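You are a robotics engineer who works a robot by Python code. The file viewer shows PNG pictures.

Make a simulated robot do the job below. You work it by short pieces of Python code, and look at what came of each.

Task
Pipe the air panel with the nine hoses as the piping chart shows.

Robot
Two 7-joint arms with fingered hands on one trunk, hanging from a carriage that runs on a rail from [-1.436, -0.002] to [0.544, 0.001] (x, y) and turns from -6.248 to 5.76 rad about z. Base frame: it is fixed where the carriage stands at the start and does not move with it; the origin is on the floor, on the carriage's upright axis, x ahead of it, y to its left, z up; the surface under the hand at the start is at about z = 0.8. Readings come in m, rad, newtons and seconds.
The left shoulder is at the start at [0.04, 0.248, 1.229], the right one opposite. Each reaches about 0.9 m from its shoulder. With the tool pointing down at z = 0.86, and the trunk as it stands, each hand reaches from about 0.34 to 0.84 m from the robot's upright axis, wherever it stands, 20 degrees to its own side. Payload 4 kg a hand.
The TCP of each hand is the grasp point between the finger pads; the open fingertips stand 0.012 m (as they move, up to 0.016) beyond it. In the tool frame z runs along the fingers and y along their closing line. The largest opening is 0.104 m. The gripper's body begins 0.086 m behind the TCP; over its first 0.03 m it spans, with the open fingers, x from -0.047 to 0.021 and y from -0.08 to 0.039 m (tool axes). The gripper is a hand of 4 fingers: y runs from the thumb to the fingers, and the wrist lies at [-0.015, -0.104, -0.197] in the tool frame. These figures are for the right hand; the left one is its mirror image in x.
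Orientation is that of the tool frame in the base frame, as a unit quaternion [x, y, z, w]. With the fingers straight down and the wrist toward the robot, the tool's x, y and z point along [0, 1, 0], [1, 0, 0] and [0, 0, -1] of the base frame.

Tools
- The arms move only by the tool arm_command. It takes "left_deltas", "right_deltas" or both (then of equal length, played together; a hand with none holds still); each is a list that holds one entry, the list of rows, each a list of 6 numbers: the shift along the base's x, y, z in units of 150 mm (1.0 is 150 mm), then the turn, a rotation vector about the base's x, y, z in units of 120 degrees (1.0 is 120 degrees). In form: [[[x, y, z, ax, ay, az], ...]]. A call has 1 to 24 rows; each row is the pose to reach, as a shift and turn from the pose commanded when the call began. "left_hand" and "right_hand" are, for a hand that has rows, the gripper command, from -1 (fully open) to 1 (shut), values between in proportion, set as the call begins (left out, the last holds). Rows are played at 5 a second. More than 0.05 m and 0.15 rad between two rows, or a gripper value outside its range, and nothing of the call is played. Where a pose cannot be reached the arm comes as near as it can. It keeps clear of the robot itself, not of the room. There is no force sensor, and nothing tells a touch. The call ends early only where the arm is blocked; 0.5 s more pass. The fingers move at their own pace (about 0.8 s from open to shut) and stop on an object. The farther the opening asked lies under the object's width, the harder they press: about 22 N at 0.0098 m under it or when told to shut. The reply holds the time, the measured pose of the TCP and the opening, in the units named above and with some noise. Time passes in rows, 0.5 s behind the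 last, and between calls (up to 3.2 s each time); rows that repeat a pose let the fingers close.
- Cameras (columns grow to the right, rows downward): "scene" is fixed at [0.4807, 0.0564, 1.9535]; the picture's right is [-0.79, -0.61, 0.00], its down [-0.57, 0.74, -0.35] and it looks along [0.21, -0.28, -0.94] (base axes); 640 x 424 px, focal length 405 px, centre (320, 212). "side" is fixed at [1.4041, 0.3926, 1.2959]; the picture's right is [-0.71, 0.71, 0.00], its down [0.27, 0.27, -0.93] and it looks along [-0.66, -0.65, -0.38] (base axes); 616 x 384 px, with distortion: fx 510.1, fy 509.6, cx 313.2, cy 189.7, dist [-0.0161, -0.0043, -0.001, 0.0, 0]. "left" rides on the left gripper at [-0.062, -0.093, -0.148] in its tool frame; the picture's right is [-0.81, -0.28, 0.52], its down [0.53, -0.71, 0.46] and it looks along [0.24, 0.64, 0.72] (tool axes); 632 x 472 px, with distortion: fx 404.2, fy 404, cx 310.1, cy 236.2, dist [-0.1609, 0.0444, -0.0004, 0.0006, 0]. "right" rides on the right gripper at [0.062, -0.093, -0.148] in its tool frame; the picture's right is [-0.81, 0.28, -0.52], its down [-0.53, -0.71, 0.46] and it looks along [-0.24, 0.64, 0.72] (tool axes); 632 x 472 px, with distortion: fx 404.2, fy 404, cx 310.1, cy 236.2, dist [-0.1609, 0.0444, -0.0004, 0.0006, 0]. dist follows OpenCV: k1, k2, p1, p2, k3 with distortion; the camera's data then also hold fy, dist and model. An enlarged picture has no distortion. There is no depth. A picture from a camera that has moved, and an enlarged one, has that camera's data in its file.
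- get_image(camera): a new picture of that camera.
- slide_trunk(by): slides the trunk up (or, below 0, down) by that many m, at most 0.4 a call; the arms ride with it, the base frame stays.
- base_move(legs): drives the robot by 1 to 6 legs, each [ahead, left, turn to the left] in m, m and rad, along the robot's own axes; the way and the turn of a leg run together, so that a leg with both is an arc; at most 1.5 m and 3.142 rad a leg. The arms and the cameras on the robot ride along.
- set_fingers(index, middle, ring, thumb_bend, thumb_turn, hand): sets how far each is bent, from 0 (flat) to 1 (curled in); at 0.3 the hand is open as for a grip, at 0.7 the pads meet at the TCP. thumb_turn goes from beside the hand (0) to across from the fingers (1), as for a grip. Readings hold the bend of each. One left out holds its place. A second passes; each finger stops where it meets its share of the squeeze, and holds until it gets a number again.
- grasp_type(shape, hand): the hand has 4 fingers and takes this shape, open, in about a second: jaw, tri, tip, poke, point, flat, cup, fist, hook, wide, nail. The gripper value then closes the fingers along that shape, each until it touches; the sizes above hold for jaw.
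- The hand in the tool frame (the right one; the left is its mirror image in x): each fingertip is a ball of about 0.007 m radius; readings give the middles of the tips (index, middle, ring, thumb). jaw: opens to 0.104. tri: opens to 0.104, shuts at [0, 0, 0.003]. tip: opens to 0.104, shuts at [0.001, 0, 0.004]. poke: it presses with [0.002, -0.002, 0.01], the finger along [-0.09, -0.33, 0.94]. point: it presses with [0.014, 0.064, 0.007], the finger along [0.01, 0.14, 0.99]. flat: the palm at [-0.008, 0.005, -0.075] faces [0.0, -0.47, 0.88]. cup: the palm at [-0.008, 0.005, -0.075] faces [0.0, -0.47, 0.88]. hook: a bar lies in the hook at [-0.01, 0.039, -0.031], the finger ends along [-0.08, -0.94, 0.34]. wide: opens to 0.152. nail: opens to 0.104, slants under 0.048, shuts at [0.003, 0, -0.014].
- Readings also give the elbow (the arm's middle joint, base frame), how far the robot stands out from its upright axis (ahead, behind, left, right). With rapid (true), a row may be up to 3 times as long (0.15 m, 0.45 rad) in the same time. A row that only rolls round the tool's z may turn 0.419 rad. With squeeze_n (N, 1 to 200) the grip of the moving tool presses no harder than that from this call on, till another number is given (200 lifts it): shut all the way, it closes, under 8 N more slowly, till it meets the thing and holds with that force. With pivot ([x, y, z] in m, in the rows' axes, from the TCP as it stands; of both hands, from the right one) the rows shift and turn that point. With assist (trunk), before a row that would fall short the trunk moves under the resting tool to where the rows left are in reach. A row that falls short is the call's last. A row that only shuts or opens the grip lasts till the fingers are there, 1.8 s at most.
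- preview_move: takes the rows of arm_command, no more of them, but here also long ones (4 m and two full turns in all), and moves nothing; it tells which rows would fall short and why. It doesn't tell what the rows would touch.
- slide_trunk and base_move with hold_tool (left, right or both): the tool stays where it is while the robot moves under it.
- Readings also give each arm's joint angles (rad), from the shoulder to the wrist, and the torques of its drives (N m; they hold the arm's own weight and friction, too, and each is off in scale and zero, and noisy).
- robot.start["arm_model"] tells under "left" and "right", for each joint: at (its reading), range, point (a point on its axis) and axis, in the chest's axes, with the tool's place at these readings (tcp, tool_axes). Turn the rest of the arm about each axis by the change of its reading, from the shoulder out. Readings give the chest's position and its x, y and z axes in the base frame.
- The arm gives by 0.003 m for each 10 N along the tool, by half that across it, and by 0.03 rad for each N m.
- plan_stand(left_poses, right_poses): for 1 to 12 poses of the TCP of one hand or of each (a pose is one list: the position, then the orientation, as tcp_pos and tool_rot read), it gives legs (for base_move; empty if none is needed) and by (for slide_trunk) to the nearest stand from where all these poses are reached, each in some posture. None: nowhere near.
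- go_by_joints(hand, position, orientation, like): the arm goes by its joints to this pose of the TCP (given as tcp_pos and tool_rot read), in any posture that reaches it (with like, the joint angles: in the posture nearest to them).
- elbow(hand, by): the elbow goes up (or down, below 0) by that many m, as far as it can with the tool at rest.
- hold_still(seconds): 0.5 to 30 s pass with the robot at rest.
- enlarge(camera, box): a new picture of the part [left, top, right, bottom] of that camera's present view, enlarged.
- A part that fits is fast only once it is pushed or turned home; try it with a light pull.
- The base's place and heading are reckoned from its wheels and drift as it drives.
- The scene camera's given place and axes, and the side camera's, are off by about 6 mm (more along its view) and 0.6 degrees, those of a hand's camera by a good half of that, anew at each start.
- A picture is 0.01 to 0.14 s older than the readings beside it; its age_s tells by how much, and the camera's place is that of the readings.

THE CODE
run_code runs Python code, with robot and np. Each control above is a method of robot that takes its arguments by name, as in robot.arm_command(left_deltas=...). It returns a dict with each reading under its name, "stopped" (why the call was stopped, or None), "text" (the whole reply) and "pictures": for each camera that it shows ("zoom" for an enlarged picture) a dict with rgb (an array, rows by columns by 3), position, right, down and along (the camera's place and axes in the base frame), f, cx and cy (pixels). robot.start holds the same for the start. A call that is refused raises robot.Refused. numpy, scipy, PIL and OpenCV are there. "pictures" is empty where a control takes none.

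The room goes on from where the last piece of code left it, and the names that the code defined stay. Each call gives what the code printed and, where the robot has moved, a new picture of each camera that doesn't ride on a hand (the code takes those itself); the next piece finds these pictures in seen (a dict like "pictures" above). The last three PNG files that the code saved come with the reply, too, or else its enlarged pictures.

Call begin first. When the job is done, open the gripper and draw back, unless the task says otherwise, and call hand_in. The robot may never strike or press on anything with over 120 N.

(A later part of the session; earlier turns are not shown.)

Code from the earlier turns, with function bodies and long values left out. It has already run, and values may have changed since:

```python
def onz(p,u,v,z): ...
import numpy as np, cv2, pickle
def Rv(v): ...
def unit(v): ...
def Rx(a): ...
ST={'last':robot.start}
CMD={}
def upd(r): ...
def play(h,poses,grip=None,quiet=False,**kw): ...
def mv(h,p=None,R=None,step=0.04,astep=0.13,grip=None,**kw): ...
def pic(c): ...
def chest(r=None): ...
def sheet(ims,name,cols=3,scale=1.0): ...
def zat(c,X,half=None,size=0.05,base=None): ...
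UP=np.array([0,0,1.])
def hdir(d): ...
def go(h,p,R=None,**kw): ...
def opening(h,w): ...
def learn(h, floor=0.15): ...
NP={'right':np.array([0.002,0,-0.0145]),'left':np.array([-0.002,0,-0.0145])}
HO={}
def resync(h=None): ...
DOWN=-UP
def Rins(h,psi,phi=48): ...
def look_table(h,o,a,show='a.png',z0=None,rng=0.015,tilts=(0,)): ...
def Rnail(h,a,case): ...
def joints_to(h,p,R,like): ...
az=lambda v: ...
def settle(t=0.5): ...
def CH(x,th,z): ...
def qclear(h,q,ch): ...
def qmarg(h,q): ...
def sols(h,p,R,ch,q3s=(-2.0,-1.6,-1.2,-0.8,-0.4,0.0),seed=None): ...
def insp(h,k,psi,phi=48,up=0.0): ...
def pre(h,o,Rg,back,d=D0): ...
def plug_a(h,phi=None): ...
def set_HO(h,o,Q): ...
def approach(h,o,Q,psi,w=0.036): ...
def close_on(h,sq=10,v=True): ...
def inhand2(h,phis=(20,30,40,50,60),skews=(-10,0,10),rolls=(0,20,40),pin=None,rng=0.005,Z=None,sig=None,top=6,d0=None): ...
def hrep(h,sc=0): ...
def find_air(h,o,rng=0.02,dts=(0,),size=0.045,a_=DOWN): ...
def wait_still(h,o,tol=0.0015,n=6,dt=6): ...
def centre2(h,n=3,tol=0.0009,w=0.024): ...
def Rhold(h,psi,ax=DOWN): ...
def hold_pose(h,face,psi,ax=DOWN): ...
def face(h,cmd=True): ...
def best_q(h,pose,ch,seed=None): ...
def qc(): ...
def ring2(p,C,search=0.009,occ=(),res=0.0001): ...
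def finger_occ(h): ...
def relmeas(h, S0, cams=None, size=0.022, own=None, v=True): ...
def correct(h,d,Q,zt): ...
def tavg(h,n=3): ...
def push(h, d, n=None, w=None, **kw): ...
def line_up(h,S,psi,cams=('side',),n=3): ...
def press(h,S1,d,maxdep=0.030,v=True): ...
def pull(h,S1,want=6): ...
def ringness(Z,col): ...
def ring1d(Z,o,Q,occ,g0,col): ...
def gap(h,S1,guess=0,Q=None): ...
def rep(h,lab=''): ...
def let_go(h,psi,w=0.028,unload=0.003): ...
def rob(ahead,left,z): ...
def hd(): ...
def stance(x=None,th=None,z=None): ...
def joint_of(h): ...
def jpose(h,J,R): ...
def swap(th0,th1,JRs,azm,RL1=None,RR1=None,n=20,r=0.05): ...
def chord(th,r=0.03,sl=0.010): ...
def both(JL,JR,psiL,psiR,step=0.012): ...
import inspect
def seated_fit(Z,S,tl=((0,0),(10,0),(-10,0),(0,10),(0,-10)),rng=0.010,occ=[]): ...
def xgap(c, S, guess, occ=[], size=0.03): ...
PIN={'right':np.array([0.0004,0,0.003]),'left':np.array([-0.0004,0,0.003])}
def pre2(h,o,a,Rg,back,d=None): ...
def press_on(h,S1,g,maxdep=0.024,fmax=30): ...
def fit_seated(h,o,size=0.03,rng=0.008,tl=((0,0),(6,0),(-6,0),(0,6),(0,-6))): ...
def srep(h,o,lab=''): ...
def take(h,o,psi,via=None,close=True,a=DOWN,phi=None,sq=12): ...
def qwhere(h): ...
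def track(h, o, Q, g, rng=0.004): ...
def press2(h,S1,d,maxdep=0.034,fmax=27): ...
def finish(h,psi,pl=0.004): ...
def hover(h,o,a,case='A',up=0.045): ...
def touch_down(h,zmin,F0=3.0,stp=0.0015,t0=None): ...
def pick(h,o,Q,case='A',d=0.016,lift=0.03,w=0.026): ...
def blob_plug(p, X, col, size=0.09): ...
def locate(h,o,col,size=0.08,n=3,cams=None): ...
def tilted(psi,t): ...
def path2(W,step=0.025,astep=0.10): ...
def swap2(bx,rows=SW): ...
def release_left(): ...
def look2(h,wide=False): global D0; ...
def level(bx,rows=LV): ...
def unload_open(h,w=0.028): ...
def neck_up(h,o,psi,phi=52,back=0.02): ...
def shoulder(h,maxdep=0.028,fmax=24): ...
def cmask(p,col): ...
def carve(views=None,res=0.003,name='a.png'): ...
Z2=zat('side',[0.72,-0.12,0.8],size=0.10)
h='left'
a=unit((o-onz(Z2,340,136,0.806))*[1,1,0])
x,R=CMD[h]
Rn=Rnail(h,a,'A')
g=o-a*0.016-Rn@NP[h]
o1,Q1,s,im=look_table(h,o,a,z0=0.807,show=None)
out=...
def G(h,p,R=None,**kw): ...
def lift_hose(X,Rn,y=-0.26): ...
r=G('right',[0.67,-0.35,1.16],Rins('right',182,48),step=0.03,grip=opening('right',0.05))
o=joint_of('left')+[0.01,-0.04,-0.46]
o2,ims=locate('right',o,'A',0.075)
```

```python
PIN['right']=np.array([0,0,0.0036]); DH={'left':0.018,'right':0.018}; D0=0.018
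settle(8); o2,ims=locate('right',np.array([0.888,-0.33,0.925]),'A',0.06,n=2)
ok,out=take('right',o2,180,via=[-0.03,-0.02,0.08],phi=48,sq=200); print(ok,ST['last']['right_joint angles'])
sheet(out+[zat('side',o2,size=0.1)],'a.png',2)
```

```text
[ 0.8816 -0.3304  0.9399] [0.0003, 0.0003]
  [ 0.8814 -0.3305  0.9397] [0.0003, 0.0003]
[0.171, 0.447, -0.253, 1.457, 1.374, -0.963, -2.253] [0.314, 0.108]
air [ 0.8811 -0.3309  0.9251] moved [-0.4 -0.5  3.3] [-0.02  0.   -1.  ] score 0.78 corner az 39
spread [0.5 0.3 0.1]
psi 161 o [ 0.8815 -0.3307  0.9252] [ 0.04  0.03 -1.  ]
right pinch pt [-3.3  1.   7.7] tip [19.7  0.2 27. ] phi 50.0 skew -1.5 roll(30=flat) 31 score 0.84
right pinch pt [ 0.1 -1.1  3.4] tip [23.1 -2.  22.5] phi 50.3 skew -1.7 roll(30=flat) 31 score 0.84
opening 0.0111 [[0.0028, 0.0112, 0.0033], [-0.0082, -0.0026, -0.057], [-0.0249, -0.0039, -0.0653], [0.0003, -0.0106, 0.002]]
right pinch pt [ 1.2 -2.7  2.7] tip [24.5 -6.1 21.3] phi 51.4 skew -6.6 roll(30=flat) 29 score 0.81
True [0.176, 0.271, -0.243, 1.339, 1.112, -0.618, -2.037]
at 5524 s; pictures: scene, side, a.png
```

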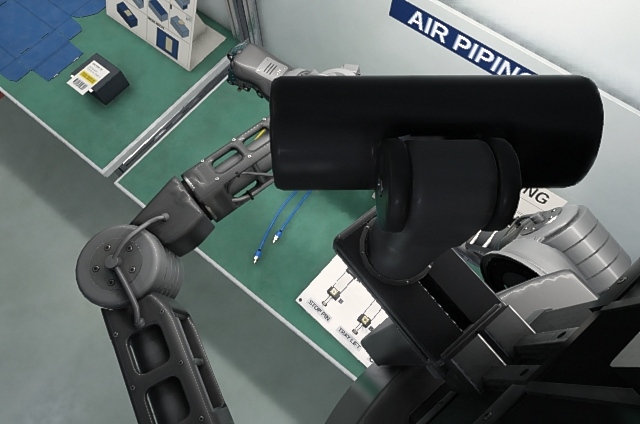

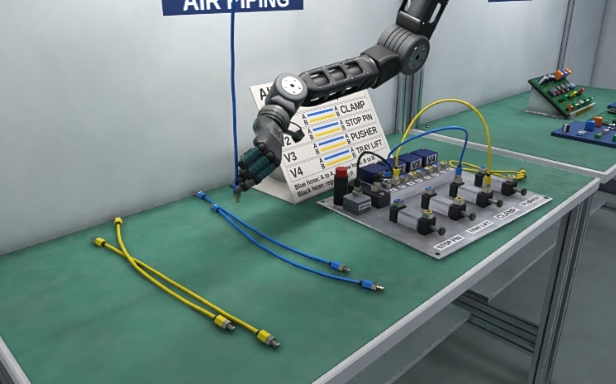

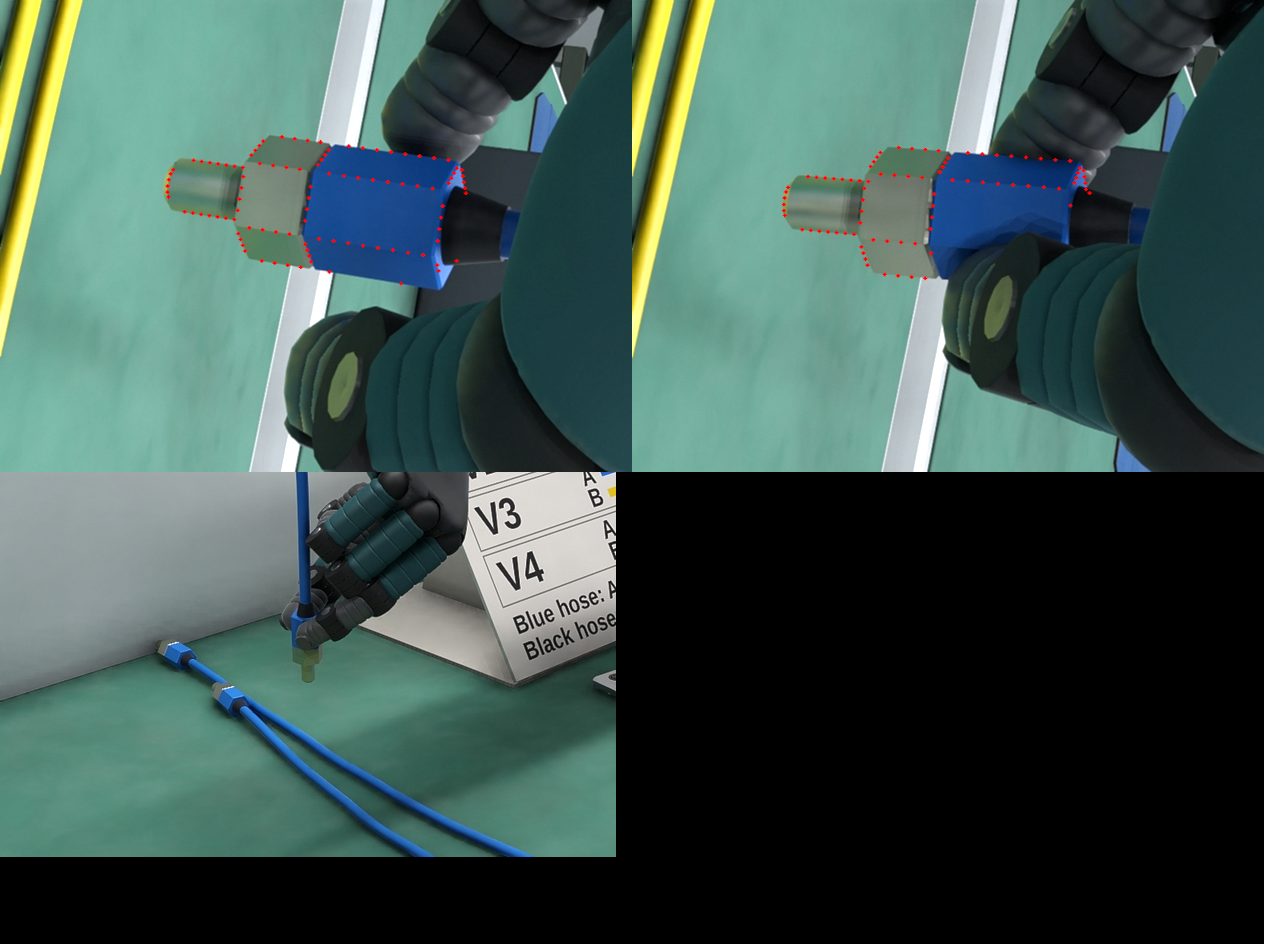

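```python
bx=0.32; r=swap2(bx); out=[look2('right')]
release_left(); r=upd(robot.elbow(hand='left',by=-0.16)); resync('left'); print(r['left_joint angles'])
out.append(look2('right'))
o=joint_of('right')+[0.065,0.08,-0.40]
o2,ims=locate('left',o,'A',0.08,n=3); print(o2,o)
sheet(out+ims,'a.png',2)
```

```text
right pinch pt [ 2.8 -5.1 -1. ] tip [26.4 -5.9 17.5] phi 52.0 skew -1.5 roll(30=flat) 27 score 0.78
[1.269, 0.899, -2.039, 2.004, -0.403, -0.206, 0.468] [0.6827, 0.41, 1.3725]
[0.251, 0.806, -0.855, 2.0, 1.004, -0.513, -1.45]
right pinch pt [ 0.6 -3.7  1.9] tip [27.2 -5.3 15.6] phi 62.8 skew -3.0 roll(30=flat) 29 score 0.86
  [ 0.8796 -0.1968  0.9277] [0.0006, 0.0006]
  [ 0.8866 -0.2013  0.9262] [0.0015, 0.0015]
  [ 0.8879 -0.2029  0.9247] [0.0016, 0.0016]
[ 0.8838 -0.1998  0.9082] [ 0.8484 -0.2105  0.9044]
at 5543 s; pictures: scene, side, a.png
```

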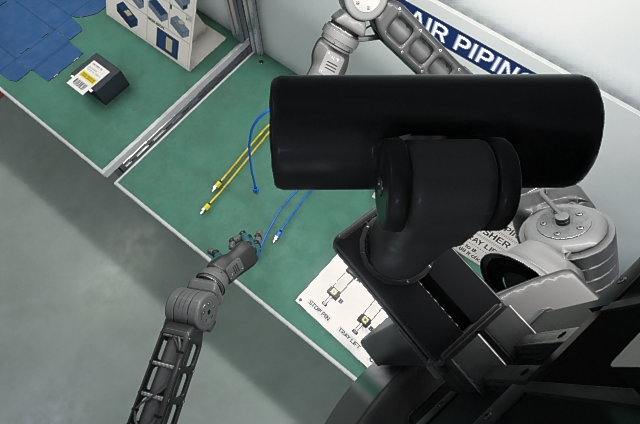

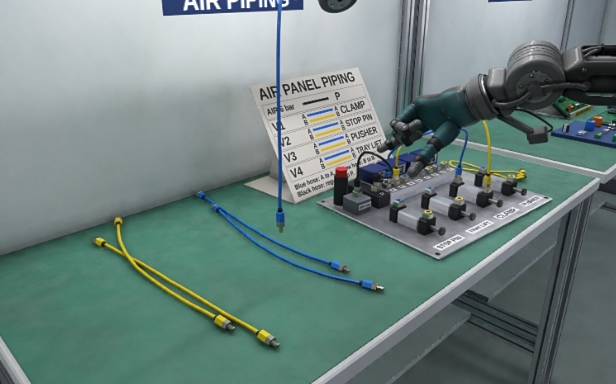

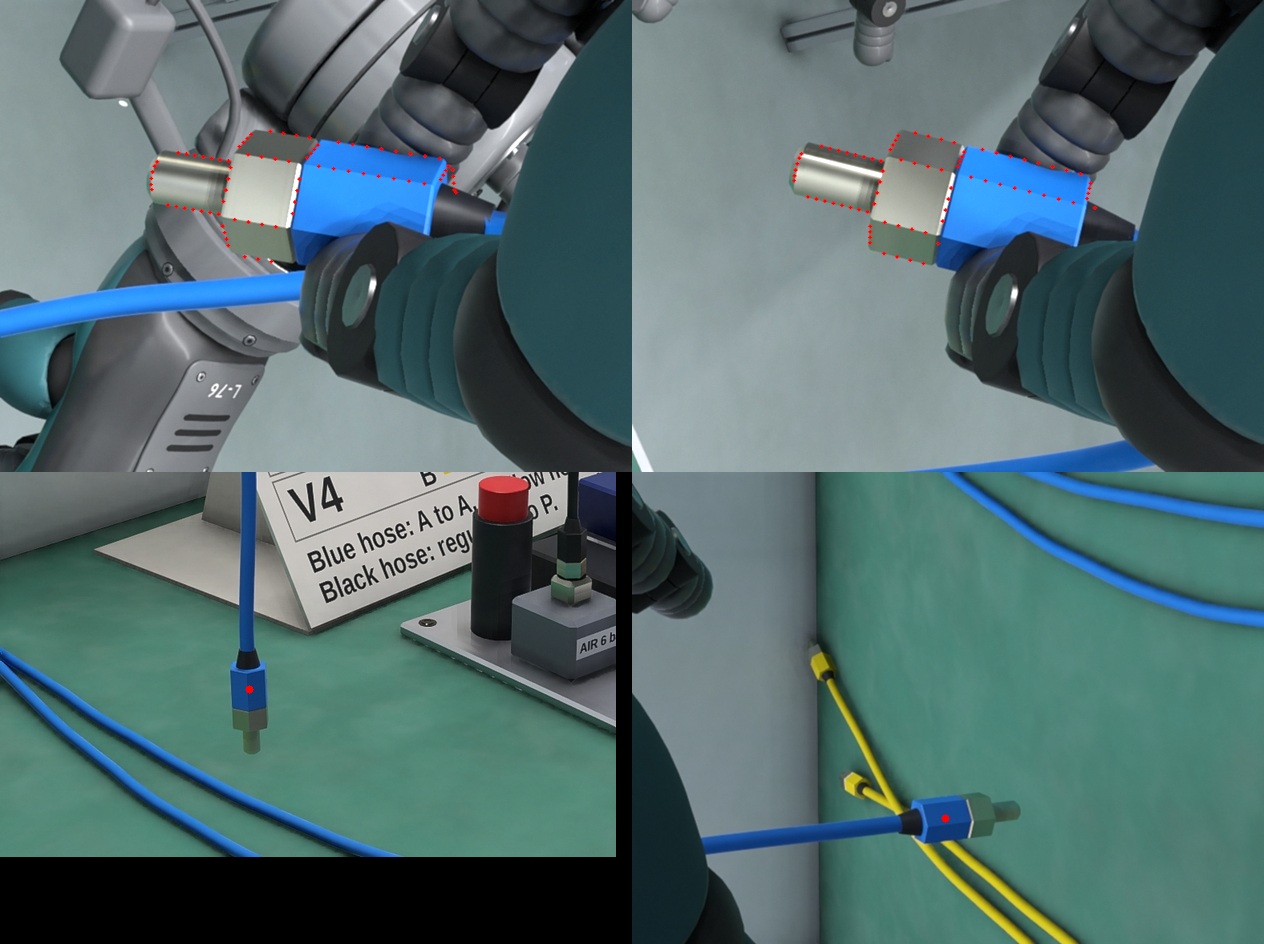

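```python
x,R=CMD['right']; a=R@HO['right'][1][:,2]; J=joint_of('right'); print(J,a,R[:,2],R[:,1])
q=ST['last']['right_joint angles']
for th in (20,40,60,80,100):
    R2=Rv(a*np.radians(th))@R; b=best_q('right',jpose('right',J,R2),chest(),q); q=b[0]
    m=np.cross(hdir(40)*0.12,DOWN*0.25); print(th,b,'z',np.round(R2[:,2],2),'y',np.round(R2[:,1],2),'moment about y',round(m@R2[:,1],3))
```

```text
[ 0.7834 -0.2905  1.3044] [-0.5264 -0.2725 -0.8054] [ 0.3676  0.2574 -0.8937] [-0.4604  0.8853  0.0656]
20 ([0.77, 0.75, -0.47, 1.95, 1.52, -1.6, -1.34], np.float64(0.0), 0.41, 0.093) z [ 0.49 -0.03 -0.87] y [-0.19  0.97 -0.14] moment about y 0.026
40 ([0.8, 0.78, -0.58, 2.13, 1.18, -1.56, -1.02], np.float64(0.0), 0.38, 0.088) z [ 0.52 -0.32 -0.79] y [ 0.1   0.94 -0.32] moment about y 0.02
60 ([0.88, 0.73, -0.76, 2.22, 0.81, -1.68, -0.72], np.float64(0.0), 0.29, 0.099) z [ 0.45 -0.6  -0.66] y [ 0.39  0.8  -0.46] moment about y 0.011
80 ([0.97, 0.61, -0.97, 2.2, 0.45, -1.9, -0.5], np.float64(0.0), 0.11, 0.126) z [ 0.31 -0.81 -0.49] y [ 0.63  0.56 -0.54] moment about y 0.001
100 ([1.58, 0.55, -1.68, 2.06, 0.67, -1.93, 0.09], np.float64(0.0001), 0.08, 0.134) z [ 0.1  -0.95 -0.31] y [ 0.8   0.26 -0.55] moment about y -0.009
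at 5543 s; pictures: none, as the robot has not moved
```

```python
R2=Rv(a*np.radians(75))@R
PL=[jpose('right',J,Rv(a*np.radians(t))@R) for t in np.arange(5,76,5)]
r=play('right',PL); print(r['bad'],r['right_joint angles']); out=[look2('right')]
settle(2); o2,ims=locate('left',o2,'A',0.08,n=3); print(o2)
ok,im2=take('left',o2,150,phi=45,sq=200); print(ok,ST['last']['left_joint angles'])
out+=[look2('right')]+im2
sheet(out,'a.png',2)
```

```text
False [0.927, 0.632, -0.895, 2.22, 0.513, -1.857, -0.569]
right pinch pt [ 1.  -3.8  2.4] tip [29.8 -6.  10.2] phi 74.8 skew -4.3 roll(30=flat) 28 score 0.82
  [ 0.9031 -0.2767  0.9085] [0.0009, 0.0009]
  [ 0.9056 -0.2704  0.9093] [0.0014, 0.0014]
  [ 0.9056 -0.2704  0.9094] [0.0014, 0.0014]
[ 0.9044 -0.2735  0.8909]
[0.616, 0.093, -1.028, 1.07, 1.108, -0.497, -1.689] [0.194, 0.122]
air [ 0.8992 -0.2984  0.8863] moved [ -5.1 -24.9  -4.6] [-0.02  0.08 -1.  ] score 0.81 corner az 44
spread [ 1.7 11.2  1.4]
psi 146 o [ 0.8995 -0.3108  0.8841] [ 0.01  0.07 -1.  ]
!! left stopped: None err 0.027 0.004

right_joint angles: [0.925, 0.632, -0.894, 2.218, 0.513, -1.854, -0.569]
right_joint torques: [14.34, 1.24, 7.21, 3.97, -0.37, 0.18, 0.04]
right_elbow: [0.4894, -0.4715, 1.3063]
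left joints allow a turn about the tool's z of: [0.0, 0.0]
trunk travel left (down, up): [-0.577, 0.186]
robot x, y, heading: [0.3201, 0.0022, -0.242]
stands out: [0.637, 0.094, 0.32, 0.499]
chest position: [0.3236, 0.001, 1.4553]
chest axes: [[0.9709, -0.2394, -0.0002], [0.2394, 0.9709, 0.0002], [0.0001, -0.0003, 1.0]]
left pinch pt [4.9 3.  5.7] tip [-20.9   0.2  20.7] phi 59.8 skew -5.3 roll(30=flat) 25 score 0.14
left pinch pt [5.  2.6 6.2] tip [-20.3   0.4  22.3] phi 57.5 skew -4.3 roll(30=flat) 25 score 0.13
left pinch pt [ 2.5 -0.4  1.8] tip [-20.6  -0.7  20.8] phi 50.6 skew -0.4 roll(30=flat) 24 score 0.17
left pinch pt [3.1 0.3 2.8] tip [-18.4   0.8  23.7] phi 45.7 skew 0.9 roll(30=flat) 22 score 0.16
left pinch pt [2.6 0.  2.3] tip [-16.8   0.7  25.2] phi 40.3 skew 1.2 roll(30=flat) 22 score 0.19
False [0.988, -0.279, -1.822, 0.274, 2.639, -0.485, -2.552]
right pinch pt [-3.9 -7.4  2.5] tip [ 21.2 -10.7  18.7] phi 57.1 skew -6.4 roll(30=flat) 48 score 0.35
at 5624 s; pictures: scene, side, a.png
```

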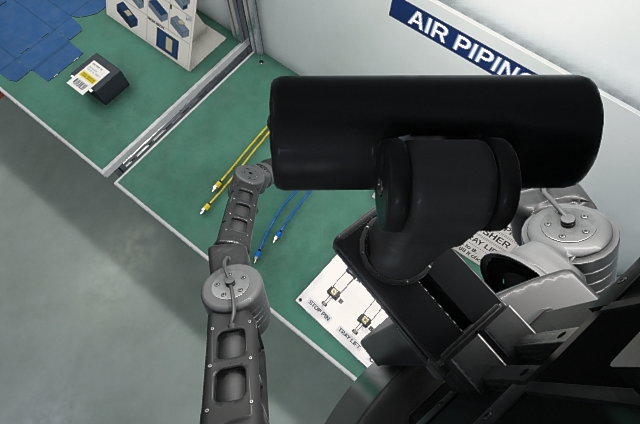

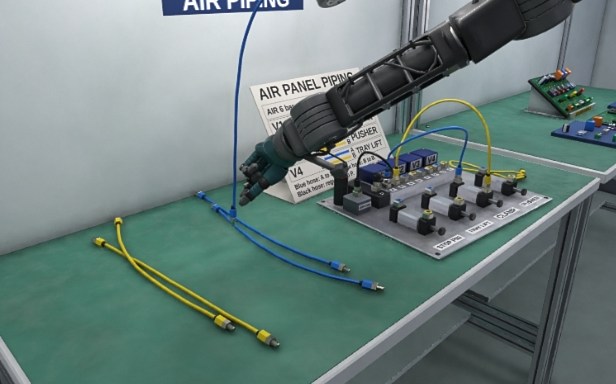

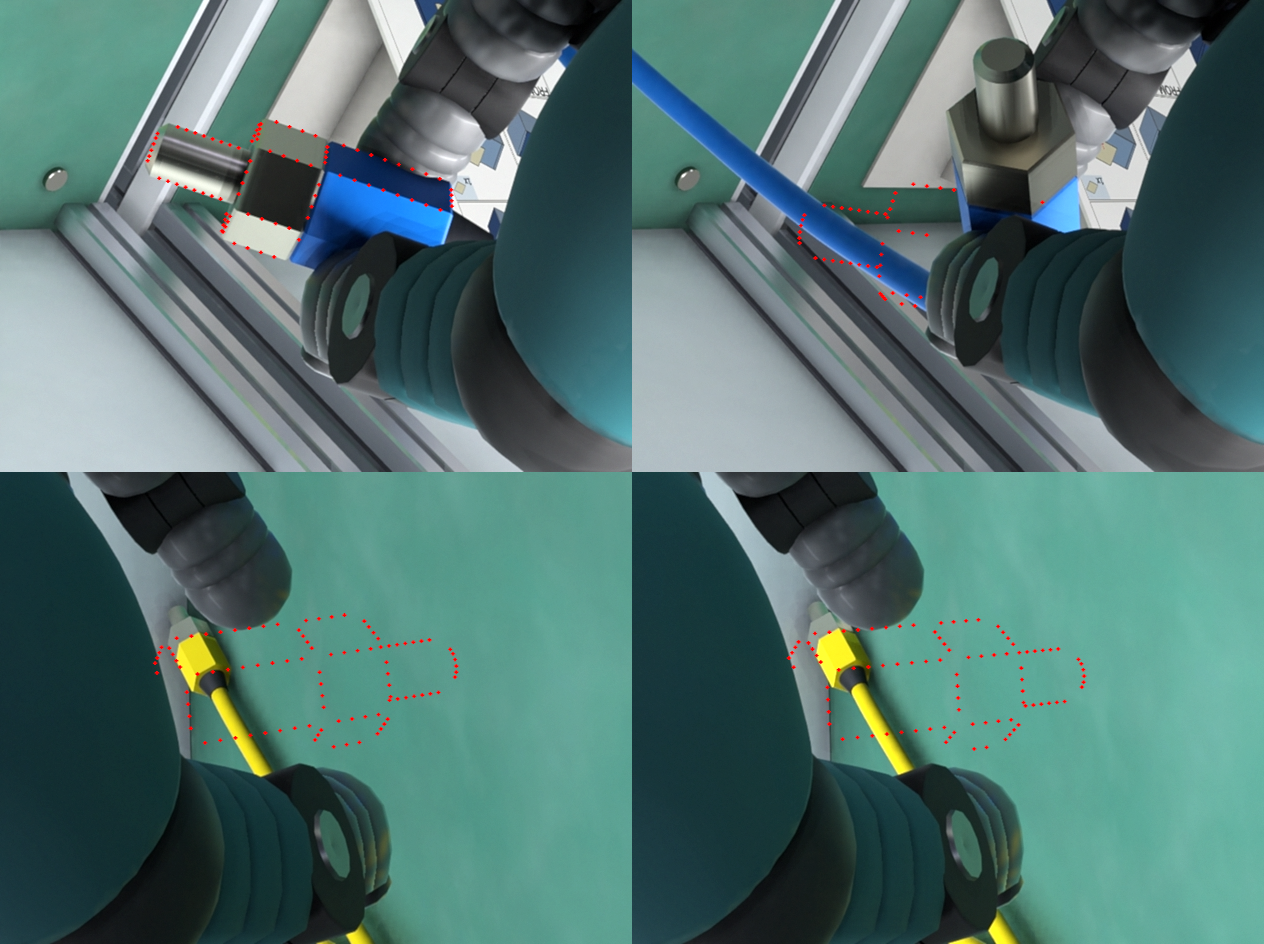

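```python
resync(); x,R=CMD['left']; print(x,ST['last']['left_joint angles'])
mv('left',x-R[:,2]*0.06+UP*0.02,step=0.015,grip=opening('left',0.05))
r=G('left',[0.72,-0.04,1.02],Rins('left',150,50),step=0.03); print(r['left_joint angles'])
upd(robot.grasp_type(shape='tri',hand='left'))
r=G('right',[0.75,-0.245,1.335],Rins('right',200,45),step=0.006,astep=0.04); print(r['right_joint angles'],r['right_fingertips'])
settle(3)
D0=0.018; im=inhand2('right',phis=(110,125,140,155),skews=(-8,0,8),rolls=(0,20,40),pin=np.array([0,-0.002,0.003]))
o2,ims=locate('left',np.array([0.84,-0.21,0.90]),'A',0.09,n=3); print(o2)
sheet([im,pic('right')]+ims,'a.png',2)
```

```text
[ 0.8834 -0.3061  0.9333] [0.988, -0.279, -1.822, 0.274, 2.639, -0.485, -2.552]
[1.396, 0.78, -2.356, 2.117, 2.391, 0.492, -2.293]
[0.634, 0.815, -0.337, 2.107, 1.712, -1.374, -1.527] [[0.0009, 0.01, 0.0025], [-0.0082, -0.0026, -0.057], [-0.0252, -0.0047, -0.066], [0.0008, -0.0117, 0.0017]]
right pinch pt [-0.9 -3.2  2.5] tip [ 13.8  -1.  -23.5] phi 150.6 skew 4.3 roll(30=flat) 28 score 0.77
  [ 0.843  -0.1943  0.8985] [0.0013, 0.0013]
  [ 0.843  -0.1943  0.8986] [0.0011, 0.0011]
  [ 0.843  -0.1943  0.8986] [0.0011, 0.0011]
[ 0.843  -0.1943  0.8806]
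at 5644 s; pictures: scene, side, a.png
```

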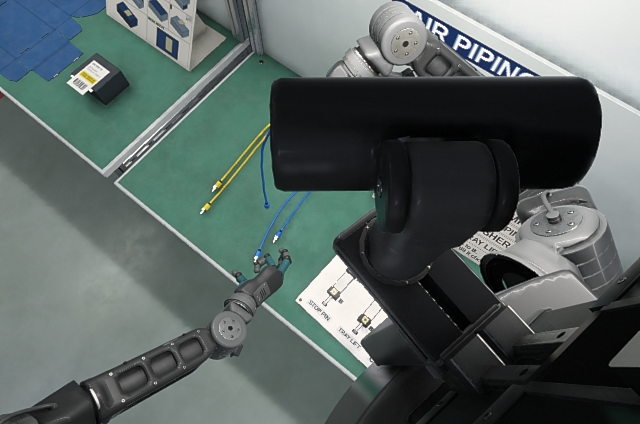

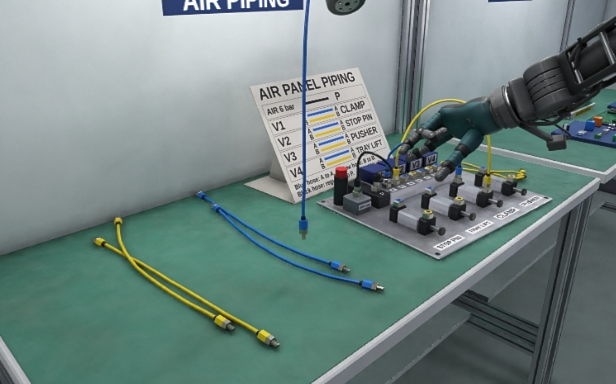

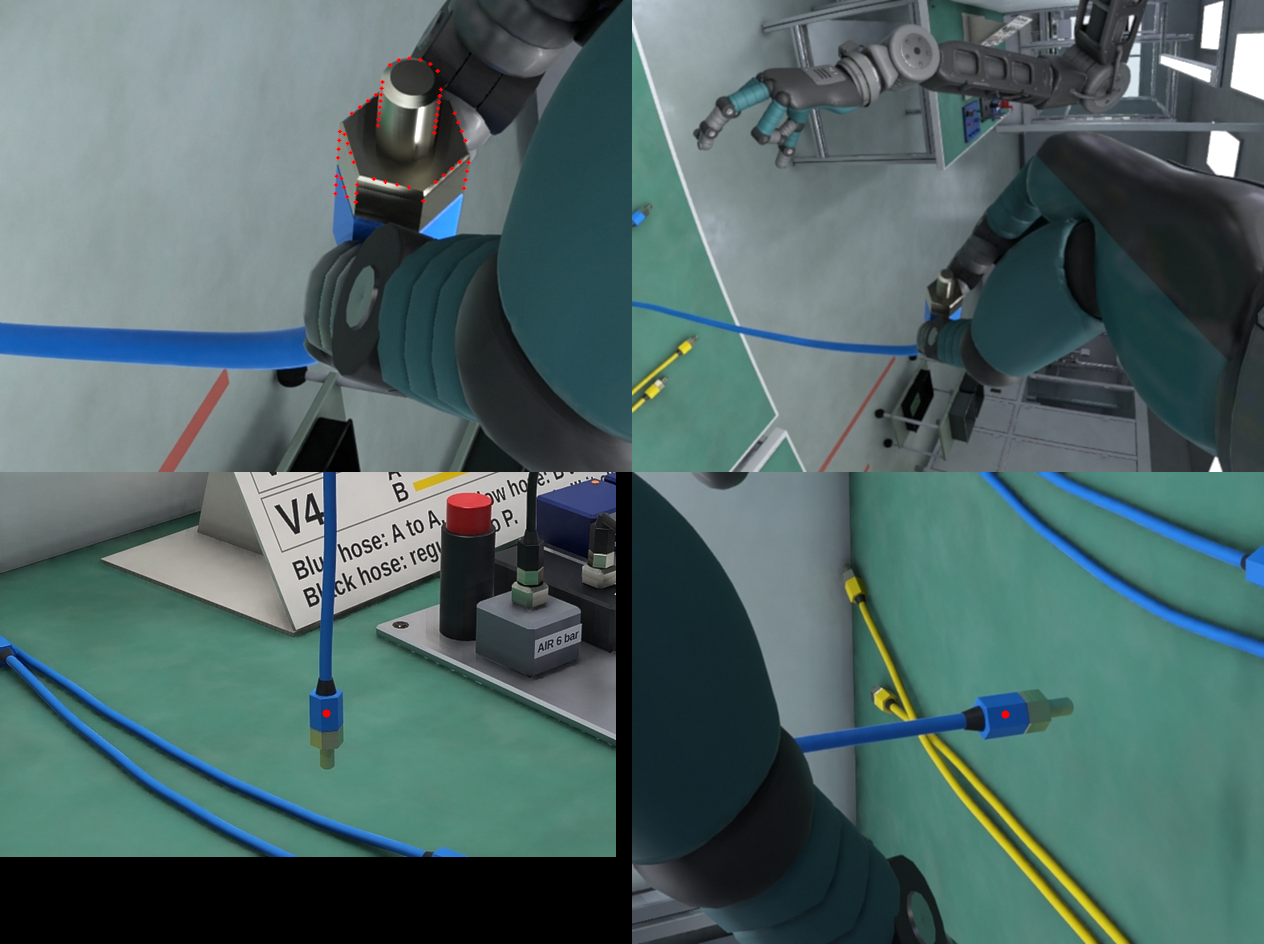

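```python
G('left',[0.74,0.07,1.10],step=0.03)
r=joints_to('left',np.array([0.74,0.07,1.10]),Rins('left',150,50),[0.25,0.8,-0.85,2.0,1.0,-0.5,-1.45]); print(r['left_joint angles'])
mv('right',CMD['right'][0]+UP*0.03,step=0.005)
PIN_TRI={'right':np.array([0.0004,0,0.003]),'left':np.array([-0.0004,0,0.003])}
def set_grip(h,kind):
    global D0
    PIN[h]=PIN_TRI[h].copy() if kind=='tri' else np.array([0,0,0.0036]); DH[h]=0.0155 if kind=='tri' else 0.018; D0=DH[h]
set_grip('left','tri')
src=inspect.getsource(take).replace("        ot,Rt=HO[h]; d=ot-Rt[:,2]*D0-PIN[h]\n        if np","        ot,Rt=HO[h]; d=ot-Rt[:,2]*D0-PIN[h]\n        if ST['sc']<0.5: return False,ims[-2:]\n        if np").replace("range(5)","range(3)")
exec(src)
_h=inspect.getsource(hrep).replace("    ot,Rt=HO[h]","    ST['sc']=sc; ot,Rt=HO[h]"); exec(_h)
o2,ims=locate('left',o2+UP*0.03,'A',0.06,n=2)
ok,out=take('left',o2,150,phi=50,sq=8); print(ok,ST['last']['left_joint angles'])
sheet(out,'a.png',2)
```

```text
[-0.086, 1.293, -0.586, 2.314, 1.319, -0.311, -1.59]
  [ 0.8408 -0.1938  0.9271] [0.0016, 0.0016]
  [ 0.8408 -0.1938  0.9269] [0.0015, 0.0015]
[0.298, 0.342, -0.901, 1.555, 0.866, -0.508, -1.595] [0.175, 0.082]
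air [ 0.8419 -0.1923  0.9113] moved [1.1 1.6 2.3] [ 0.05  0.03 -1.  ] score 0.82 corner az 28
spread [0.1 0.  0. ]
psi 151 o [ 0.842  -0.1924  0.9112] [ 0.05  0.03 -1.  ]
left pinch pt [0.  0.6 3.7] tip [-21.6   0.2  20.7] phi 51.9 skew -0.9 roll(30=flat) 30 score 0.81
opening 0.0128 [[-0.0079, 0.0121, 0.0025], [0.0082, 0.0136, 0.0038], [0.0254, -0.0042, -0.0655], [-0.0007, -0.0097, 0.0023]]
left pinch pt [0.9 2.  7.5] tip [-17.1   1.5  28.3] phi 40.9 skew -1.0 roll(30=flat) 45 score 0.81
True [0.447, 0.258, -1.002, 1.272, 1.084, -0.403, -1.829]
at 5667 s; pictures: scene, side, a.png
```

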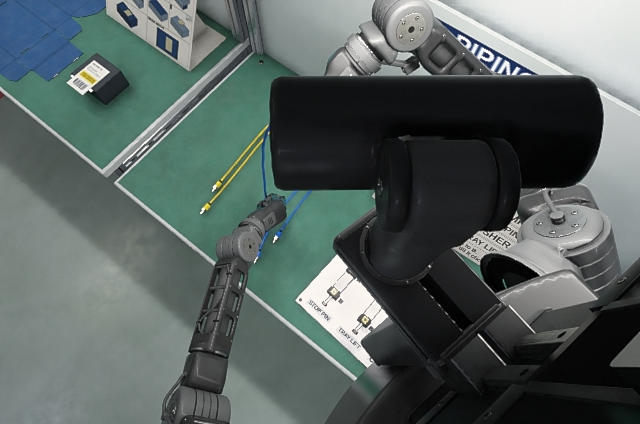

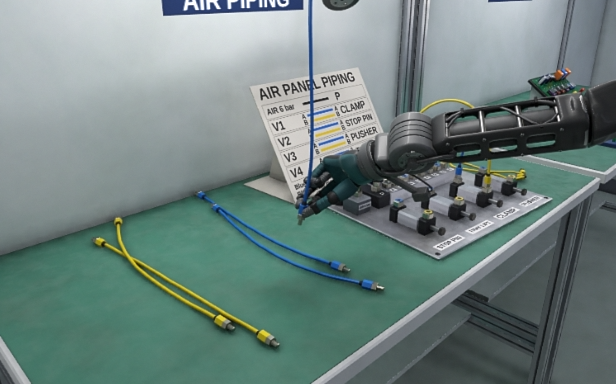

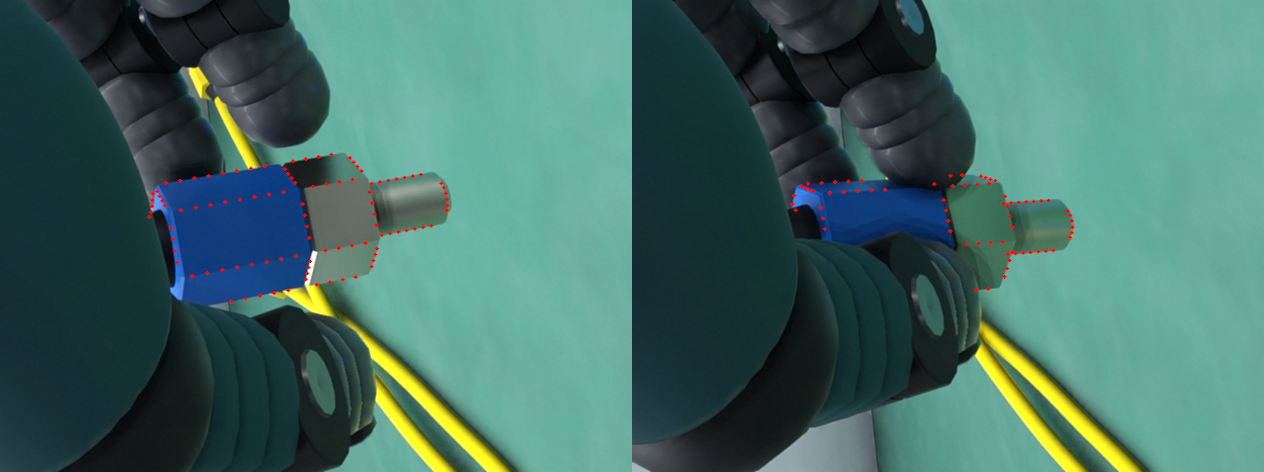

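```python
h='left'; PIN_TRI['left']=np.array([-0.0010,0,0.0022]); set_grip(h,'tri')
play(h,[CMD[h]]*4,grip=opening(h,0.022)); settle(1.0)
for i in range(4):
    im=inhand2(h,phis=(50,),skews=(0,),rolls=(0,15,45),rng=0.006,top=3); ot,Rt=HO[h]; d=ot-Rt[:,2]*D0-PIN[h]
    if np.linalg.norm(d*[1,0.4,1])<0.0008: break
    mv(h,CMD[h][0]+CMD[h][1]@d,step=0.003); settle(0.8)
close_on(h,8,v=False); im2=inhand2(h,phis=(30,38,46,54),skews=(-8,0),rolls=(0,20,40))
sheet([im,im2],'a.png',2)
```

```text
left pinch pt [1.4 0.1 5.9] tip [-20.6  -1.   22.3] phi 53.2 skew -2.2 roll(30=flat) 29 score 0.81
left pinch pt [-2.1 -0.3 -0.7] tip [-24.3  -1.4  15.5] phi 54.0 skew -2.2 roll(30=flat) 31 score 0.78
left pinch pt [-2.4  0.   0.7] tip [-24.7  -1.   16.8] phi 54.1 skew -2.1 roll(30=flat) 31 score 0.78
left pinch pt [-0.5 -0.6  2.8] tip [-22.2  -1.   19.7] phi 52.0 skew -0.9 roll(30=flat) 31 score 0.79
opening 0.0051 [[-0.0091, 0.0116, 0.0039], [0.0088, 0.0086, 0.0033], [0.0252, -0.0038, -0.0646], [0.0016, -0.0108, 0.003]]
left pinch pt [-3.1  0.9  2.3] tip [-21.7  -2.   22.3] phi 43.0 skew -6.0 roll(30=flat) 16 score 0.79
at 5679 s; pictures: scene, side, a.png
```

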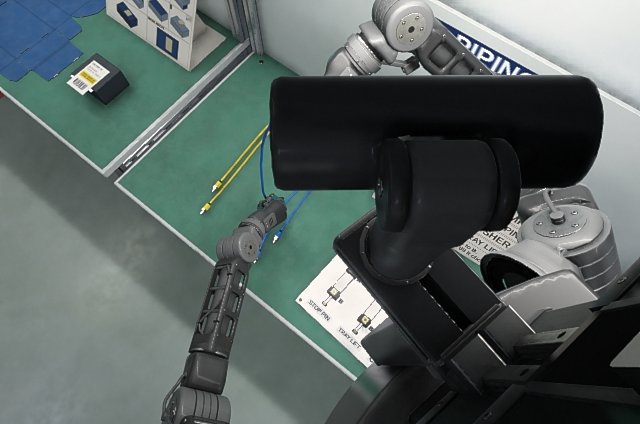

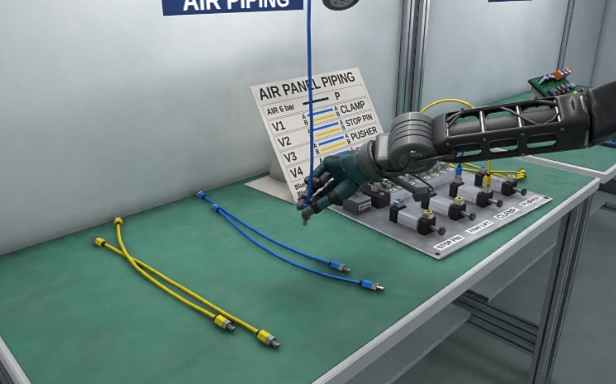

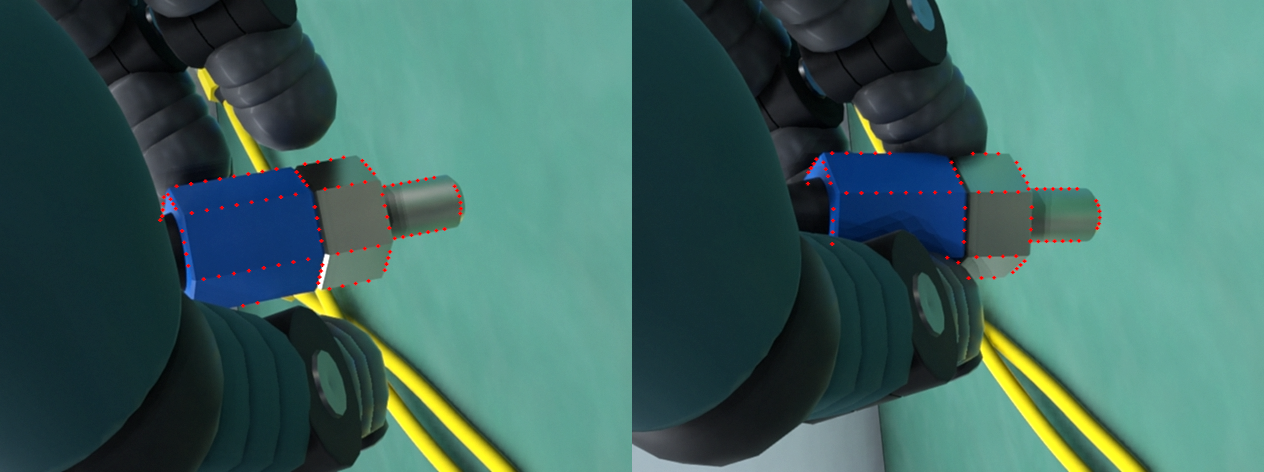

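```python
play('left',[CMD['left']],grip=1.0,squeeze_n=7)
SM=[([0.49,-0.13,1.01],148,8,[0.49,-0.31,1.31],212,52),([0.45,-0.07,1.08],146,14,[0.55,-0.34,1.22],220,56),([0.44,-0.06,1.14],145,18,[0.56,-0.35,1.12],220,56),([0.44,-0.09,1.225],145,20,[0.54,-0.34,1.04],213,52),([0.45,-0.13,1.305],145,22,[0.50,-0.31,1.03],205,50)]
dx=np.array([bx,0,0]); r=path2([(jpose('left',dx+JL,Rhold('left',p_,tilted(p_,t1))),(dx+XR,Rins('right',pr,ph))) for JL,p_,t1,XR,pr,ph in SM])
print(r['left_joint angles'],r['right_joint angles'],r['left_fingertips'],r['right_opening'])
out=[look2('left'),zat('side',[0.85,-0.22,1.1],size=0.22)]
h='right'; x,R=CMD[h]; play(h,[CMD[h]]*4,grip=opening(h,0.045)); mv(h,x-R[:,2]*0.05,step=0.02)
r=G(h,[bx+0.40,-0.33,1.05],Rins(h,182,48),step=0.03); print(r['right_joint angles'],qc())
o=joint_of('left')+hdir(325)*0.10+DOWN*0.40
o2,ims=locate('right',o,'A',0.085,n=3); print(o2,o,ST['last']['left_fingertips'])
sheet(out+ims,'a.png',2)
```

```text
[0.853, 0.398, -0.716, 2.007, 1.232, -1.471, -0.726] [0.37, 0.576, -0.421, 1.375, 1.67, -1.262, -2.517] [[-0.0092, 0.0123, 0.0052], [0.0094, 0.0093, 0.0037], [0.0252, -0.0038, -0.0646], [0.0002, -0.0101, 0.0032]] 0.0111
left pinch pt [-3.7  1.5  2. ] tip [-21.8  -2.9  22.3] phi 41.8 skew -9.2 roll(30=flat) 19 score 0.79
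[-0.169, 0.833, -0.199, 1.951, 1.545, -0.815, -2.077] [0.471, 0.118]
  [ 0.8459 -0.2364  0.9375] [0.03, 0.03]
  [ 0.7811 -0.186   0.9276] [0.0174, 0.0174]
  [ 0.8538 -0.2394  0.9383] [0.0199, 0.0199]
None [ 0.8502 -0.1883  0.9052] [[-0.0092, 0.0123, 0.0052], [0.0094, 0.0093, 0.0037], [0.0252, -0.0038, -0.0646], [0.0012, -0.0089, 0.0029]]
at 5691 s; pictures: scene, side, a.png
```

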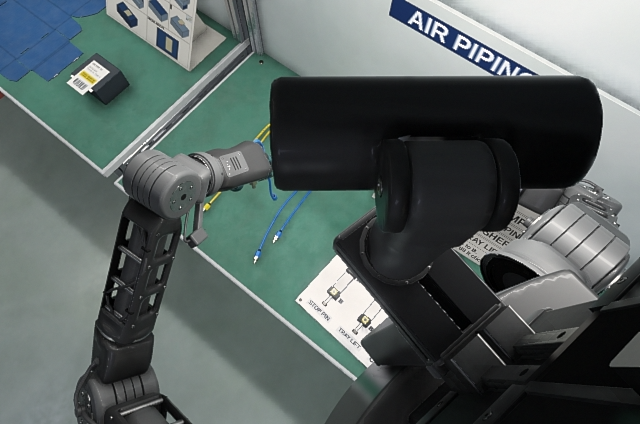

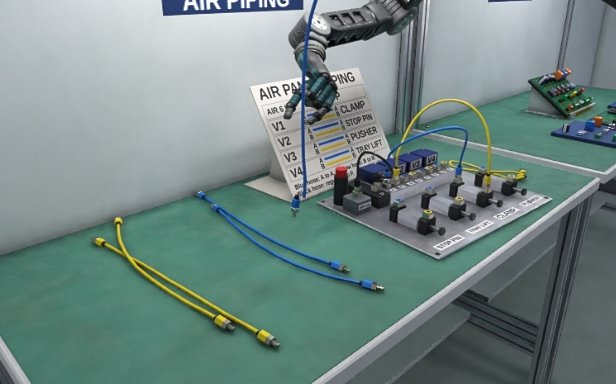

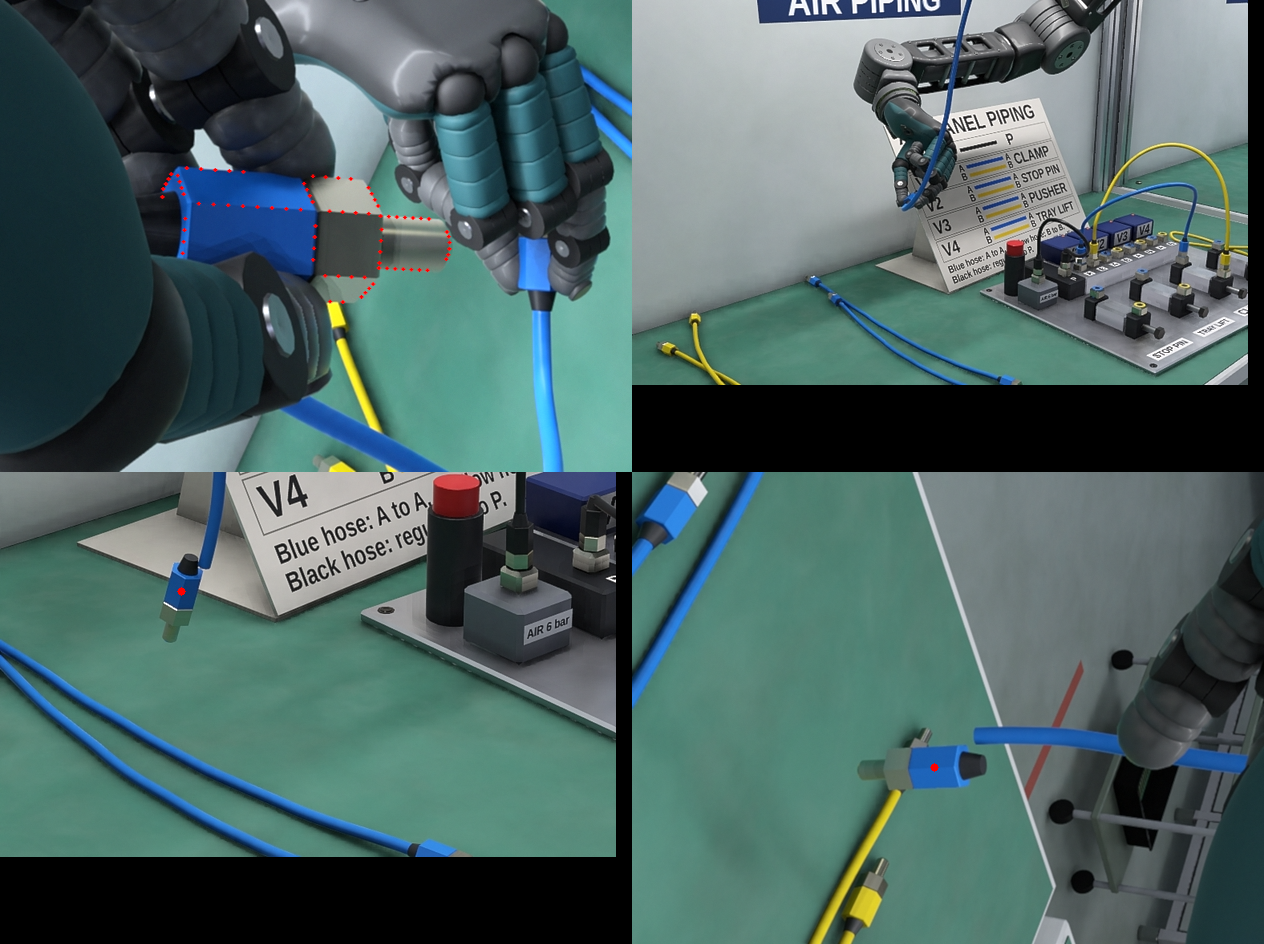

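```python
src=inspect.getsource(find_air).replace("tilts=(0,),rng=rng","tilts=tilts,rng=rng").replace("a_=DOWN)","a_=DOWN,tilts=(0,))"); exec(src)
settle(9); o2,ims=locate('right',np.array([0.83,-0.21,0.915]),'A',0.07,n=2); print(o2)
set_grip('right','tip')
o3,Q3,s,im=find_air('right',o2,rng=0.02,tilts=(0,-12,12))
ok,out=take('right',o2,180,a=Q3[:,2] if s>0.55 else DOWN,phi=46,sq=200); print(ok,ST['last']['right_joint angles'])
sheet([im]+out+[look2('left')],'a.png',2)
```

```text
[ 0.8324 -0.2349  0.9316] [0.0069, 0.0069]
  [ 0.8294 -0.2273  0.9269] [0.0071, 0.0071]
[ 0.8309 -0.2311  0.9112]
air [ 0.831  -0.2491  0.9189] moved [  0.2 -18.    7.7] [ 0.   -0.25 -0.97] score 0.84 corner az 41
[0.091, 0.485, -0.585, 1.791, 0.735, -0.819, -1.674] [0.471, 0.143]
air [ 0.8334 -0.2242  0.9136] moved [2.5 6.9 2.3] [ 0.06 -0.16 -0.99] score 0.77 corner az 47
spread [0.6 0.1 0.1]
psi 158 o [ 0.8291 -0.223   0.9132] [ 0.04 -0.15 -0.99]
right pinch pt [-1.5 -4.2  0.3] tip [20.2 -4.  21. ] phi 46.4 skew 0.3 roll(30=flat) 28 score 0.78
right pinch pt [ 1.2 -0.1  4. ] tip [22.8 -0.1 24.8] phi 46.1 skew 0.0 roll(30=flat) 27 score 0.77
right pinch pt [ 0.5 -0.5  3. ] tip [22.  -0.4 23.9] phi 45.7 skew 0.2 roll(30=flat) 28 score 0.76
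opening 0.0132 [[0.0022, 0.0126, 0.0029], [-0.008, -0.002, -0.0579], [-0.0248, -0.0039, -0.0658], [-0.0015, -0.0097, 0.0015]]
right pinch pt [ 1.5 -1.8  3.4] tip [23.4 -5.4 23.6] phi 47.4 skew -7.0 roll(30=flat) 31 score 0.84
True [0.049, 0.319, -0.513, 1.604, 0.569, -0.569, -1.564]
left pinch pt [-4.4  1.8  1.5] tip [-23.   -4.8  20.7] phi 44.0 skew -13.7 roll(30=flat) 19 score 0.82
at 5725 s; pictures: scene, side, a.png
```

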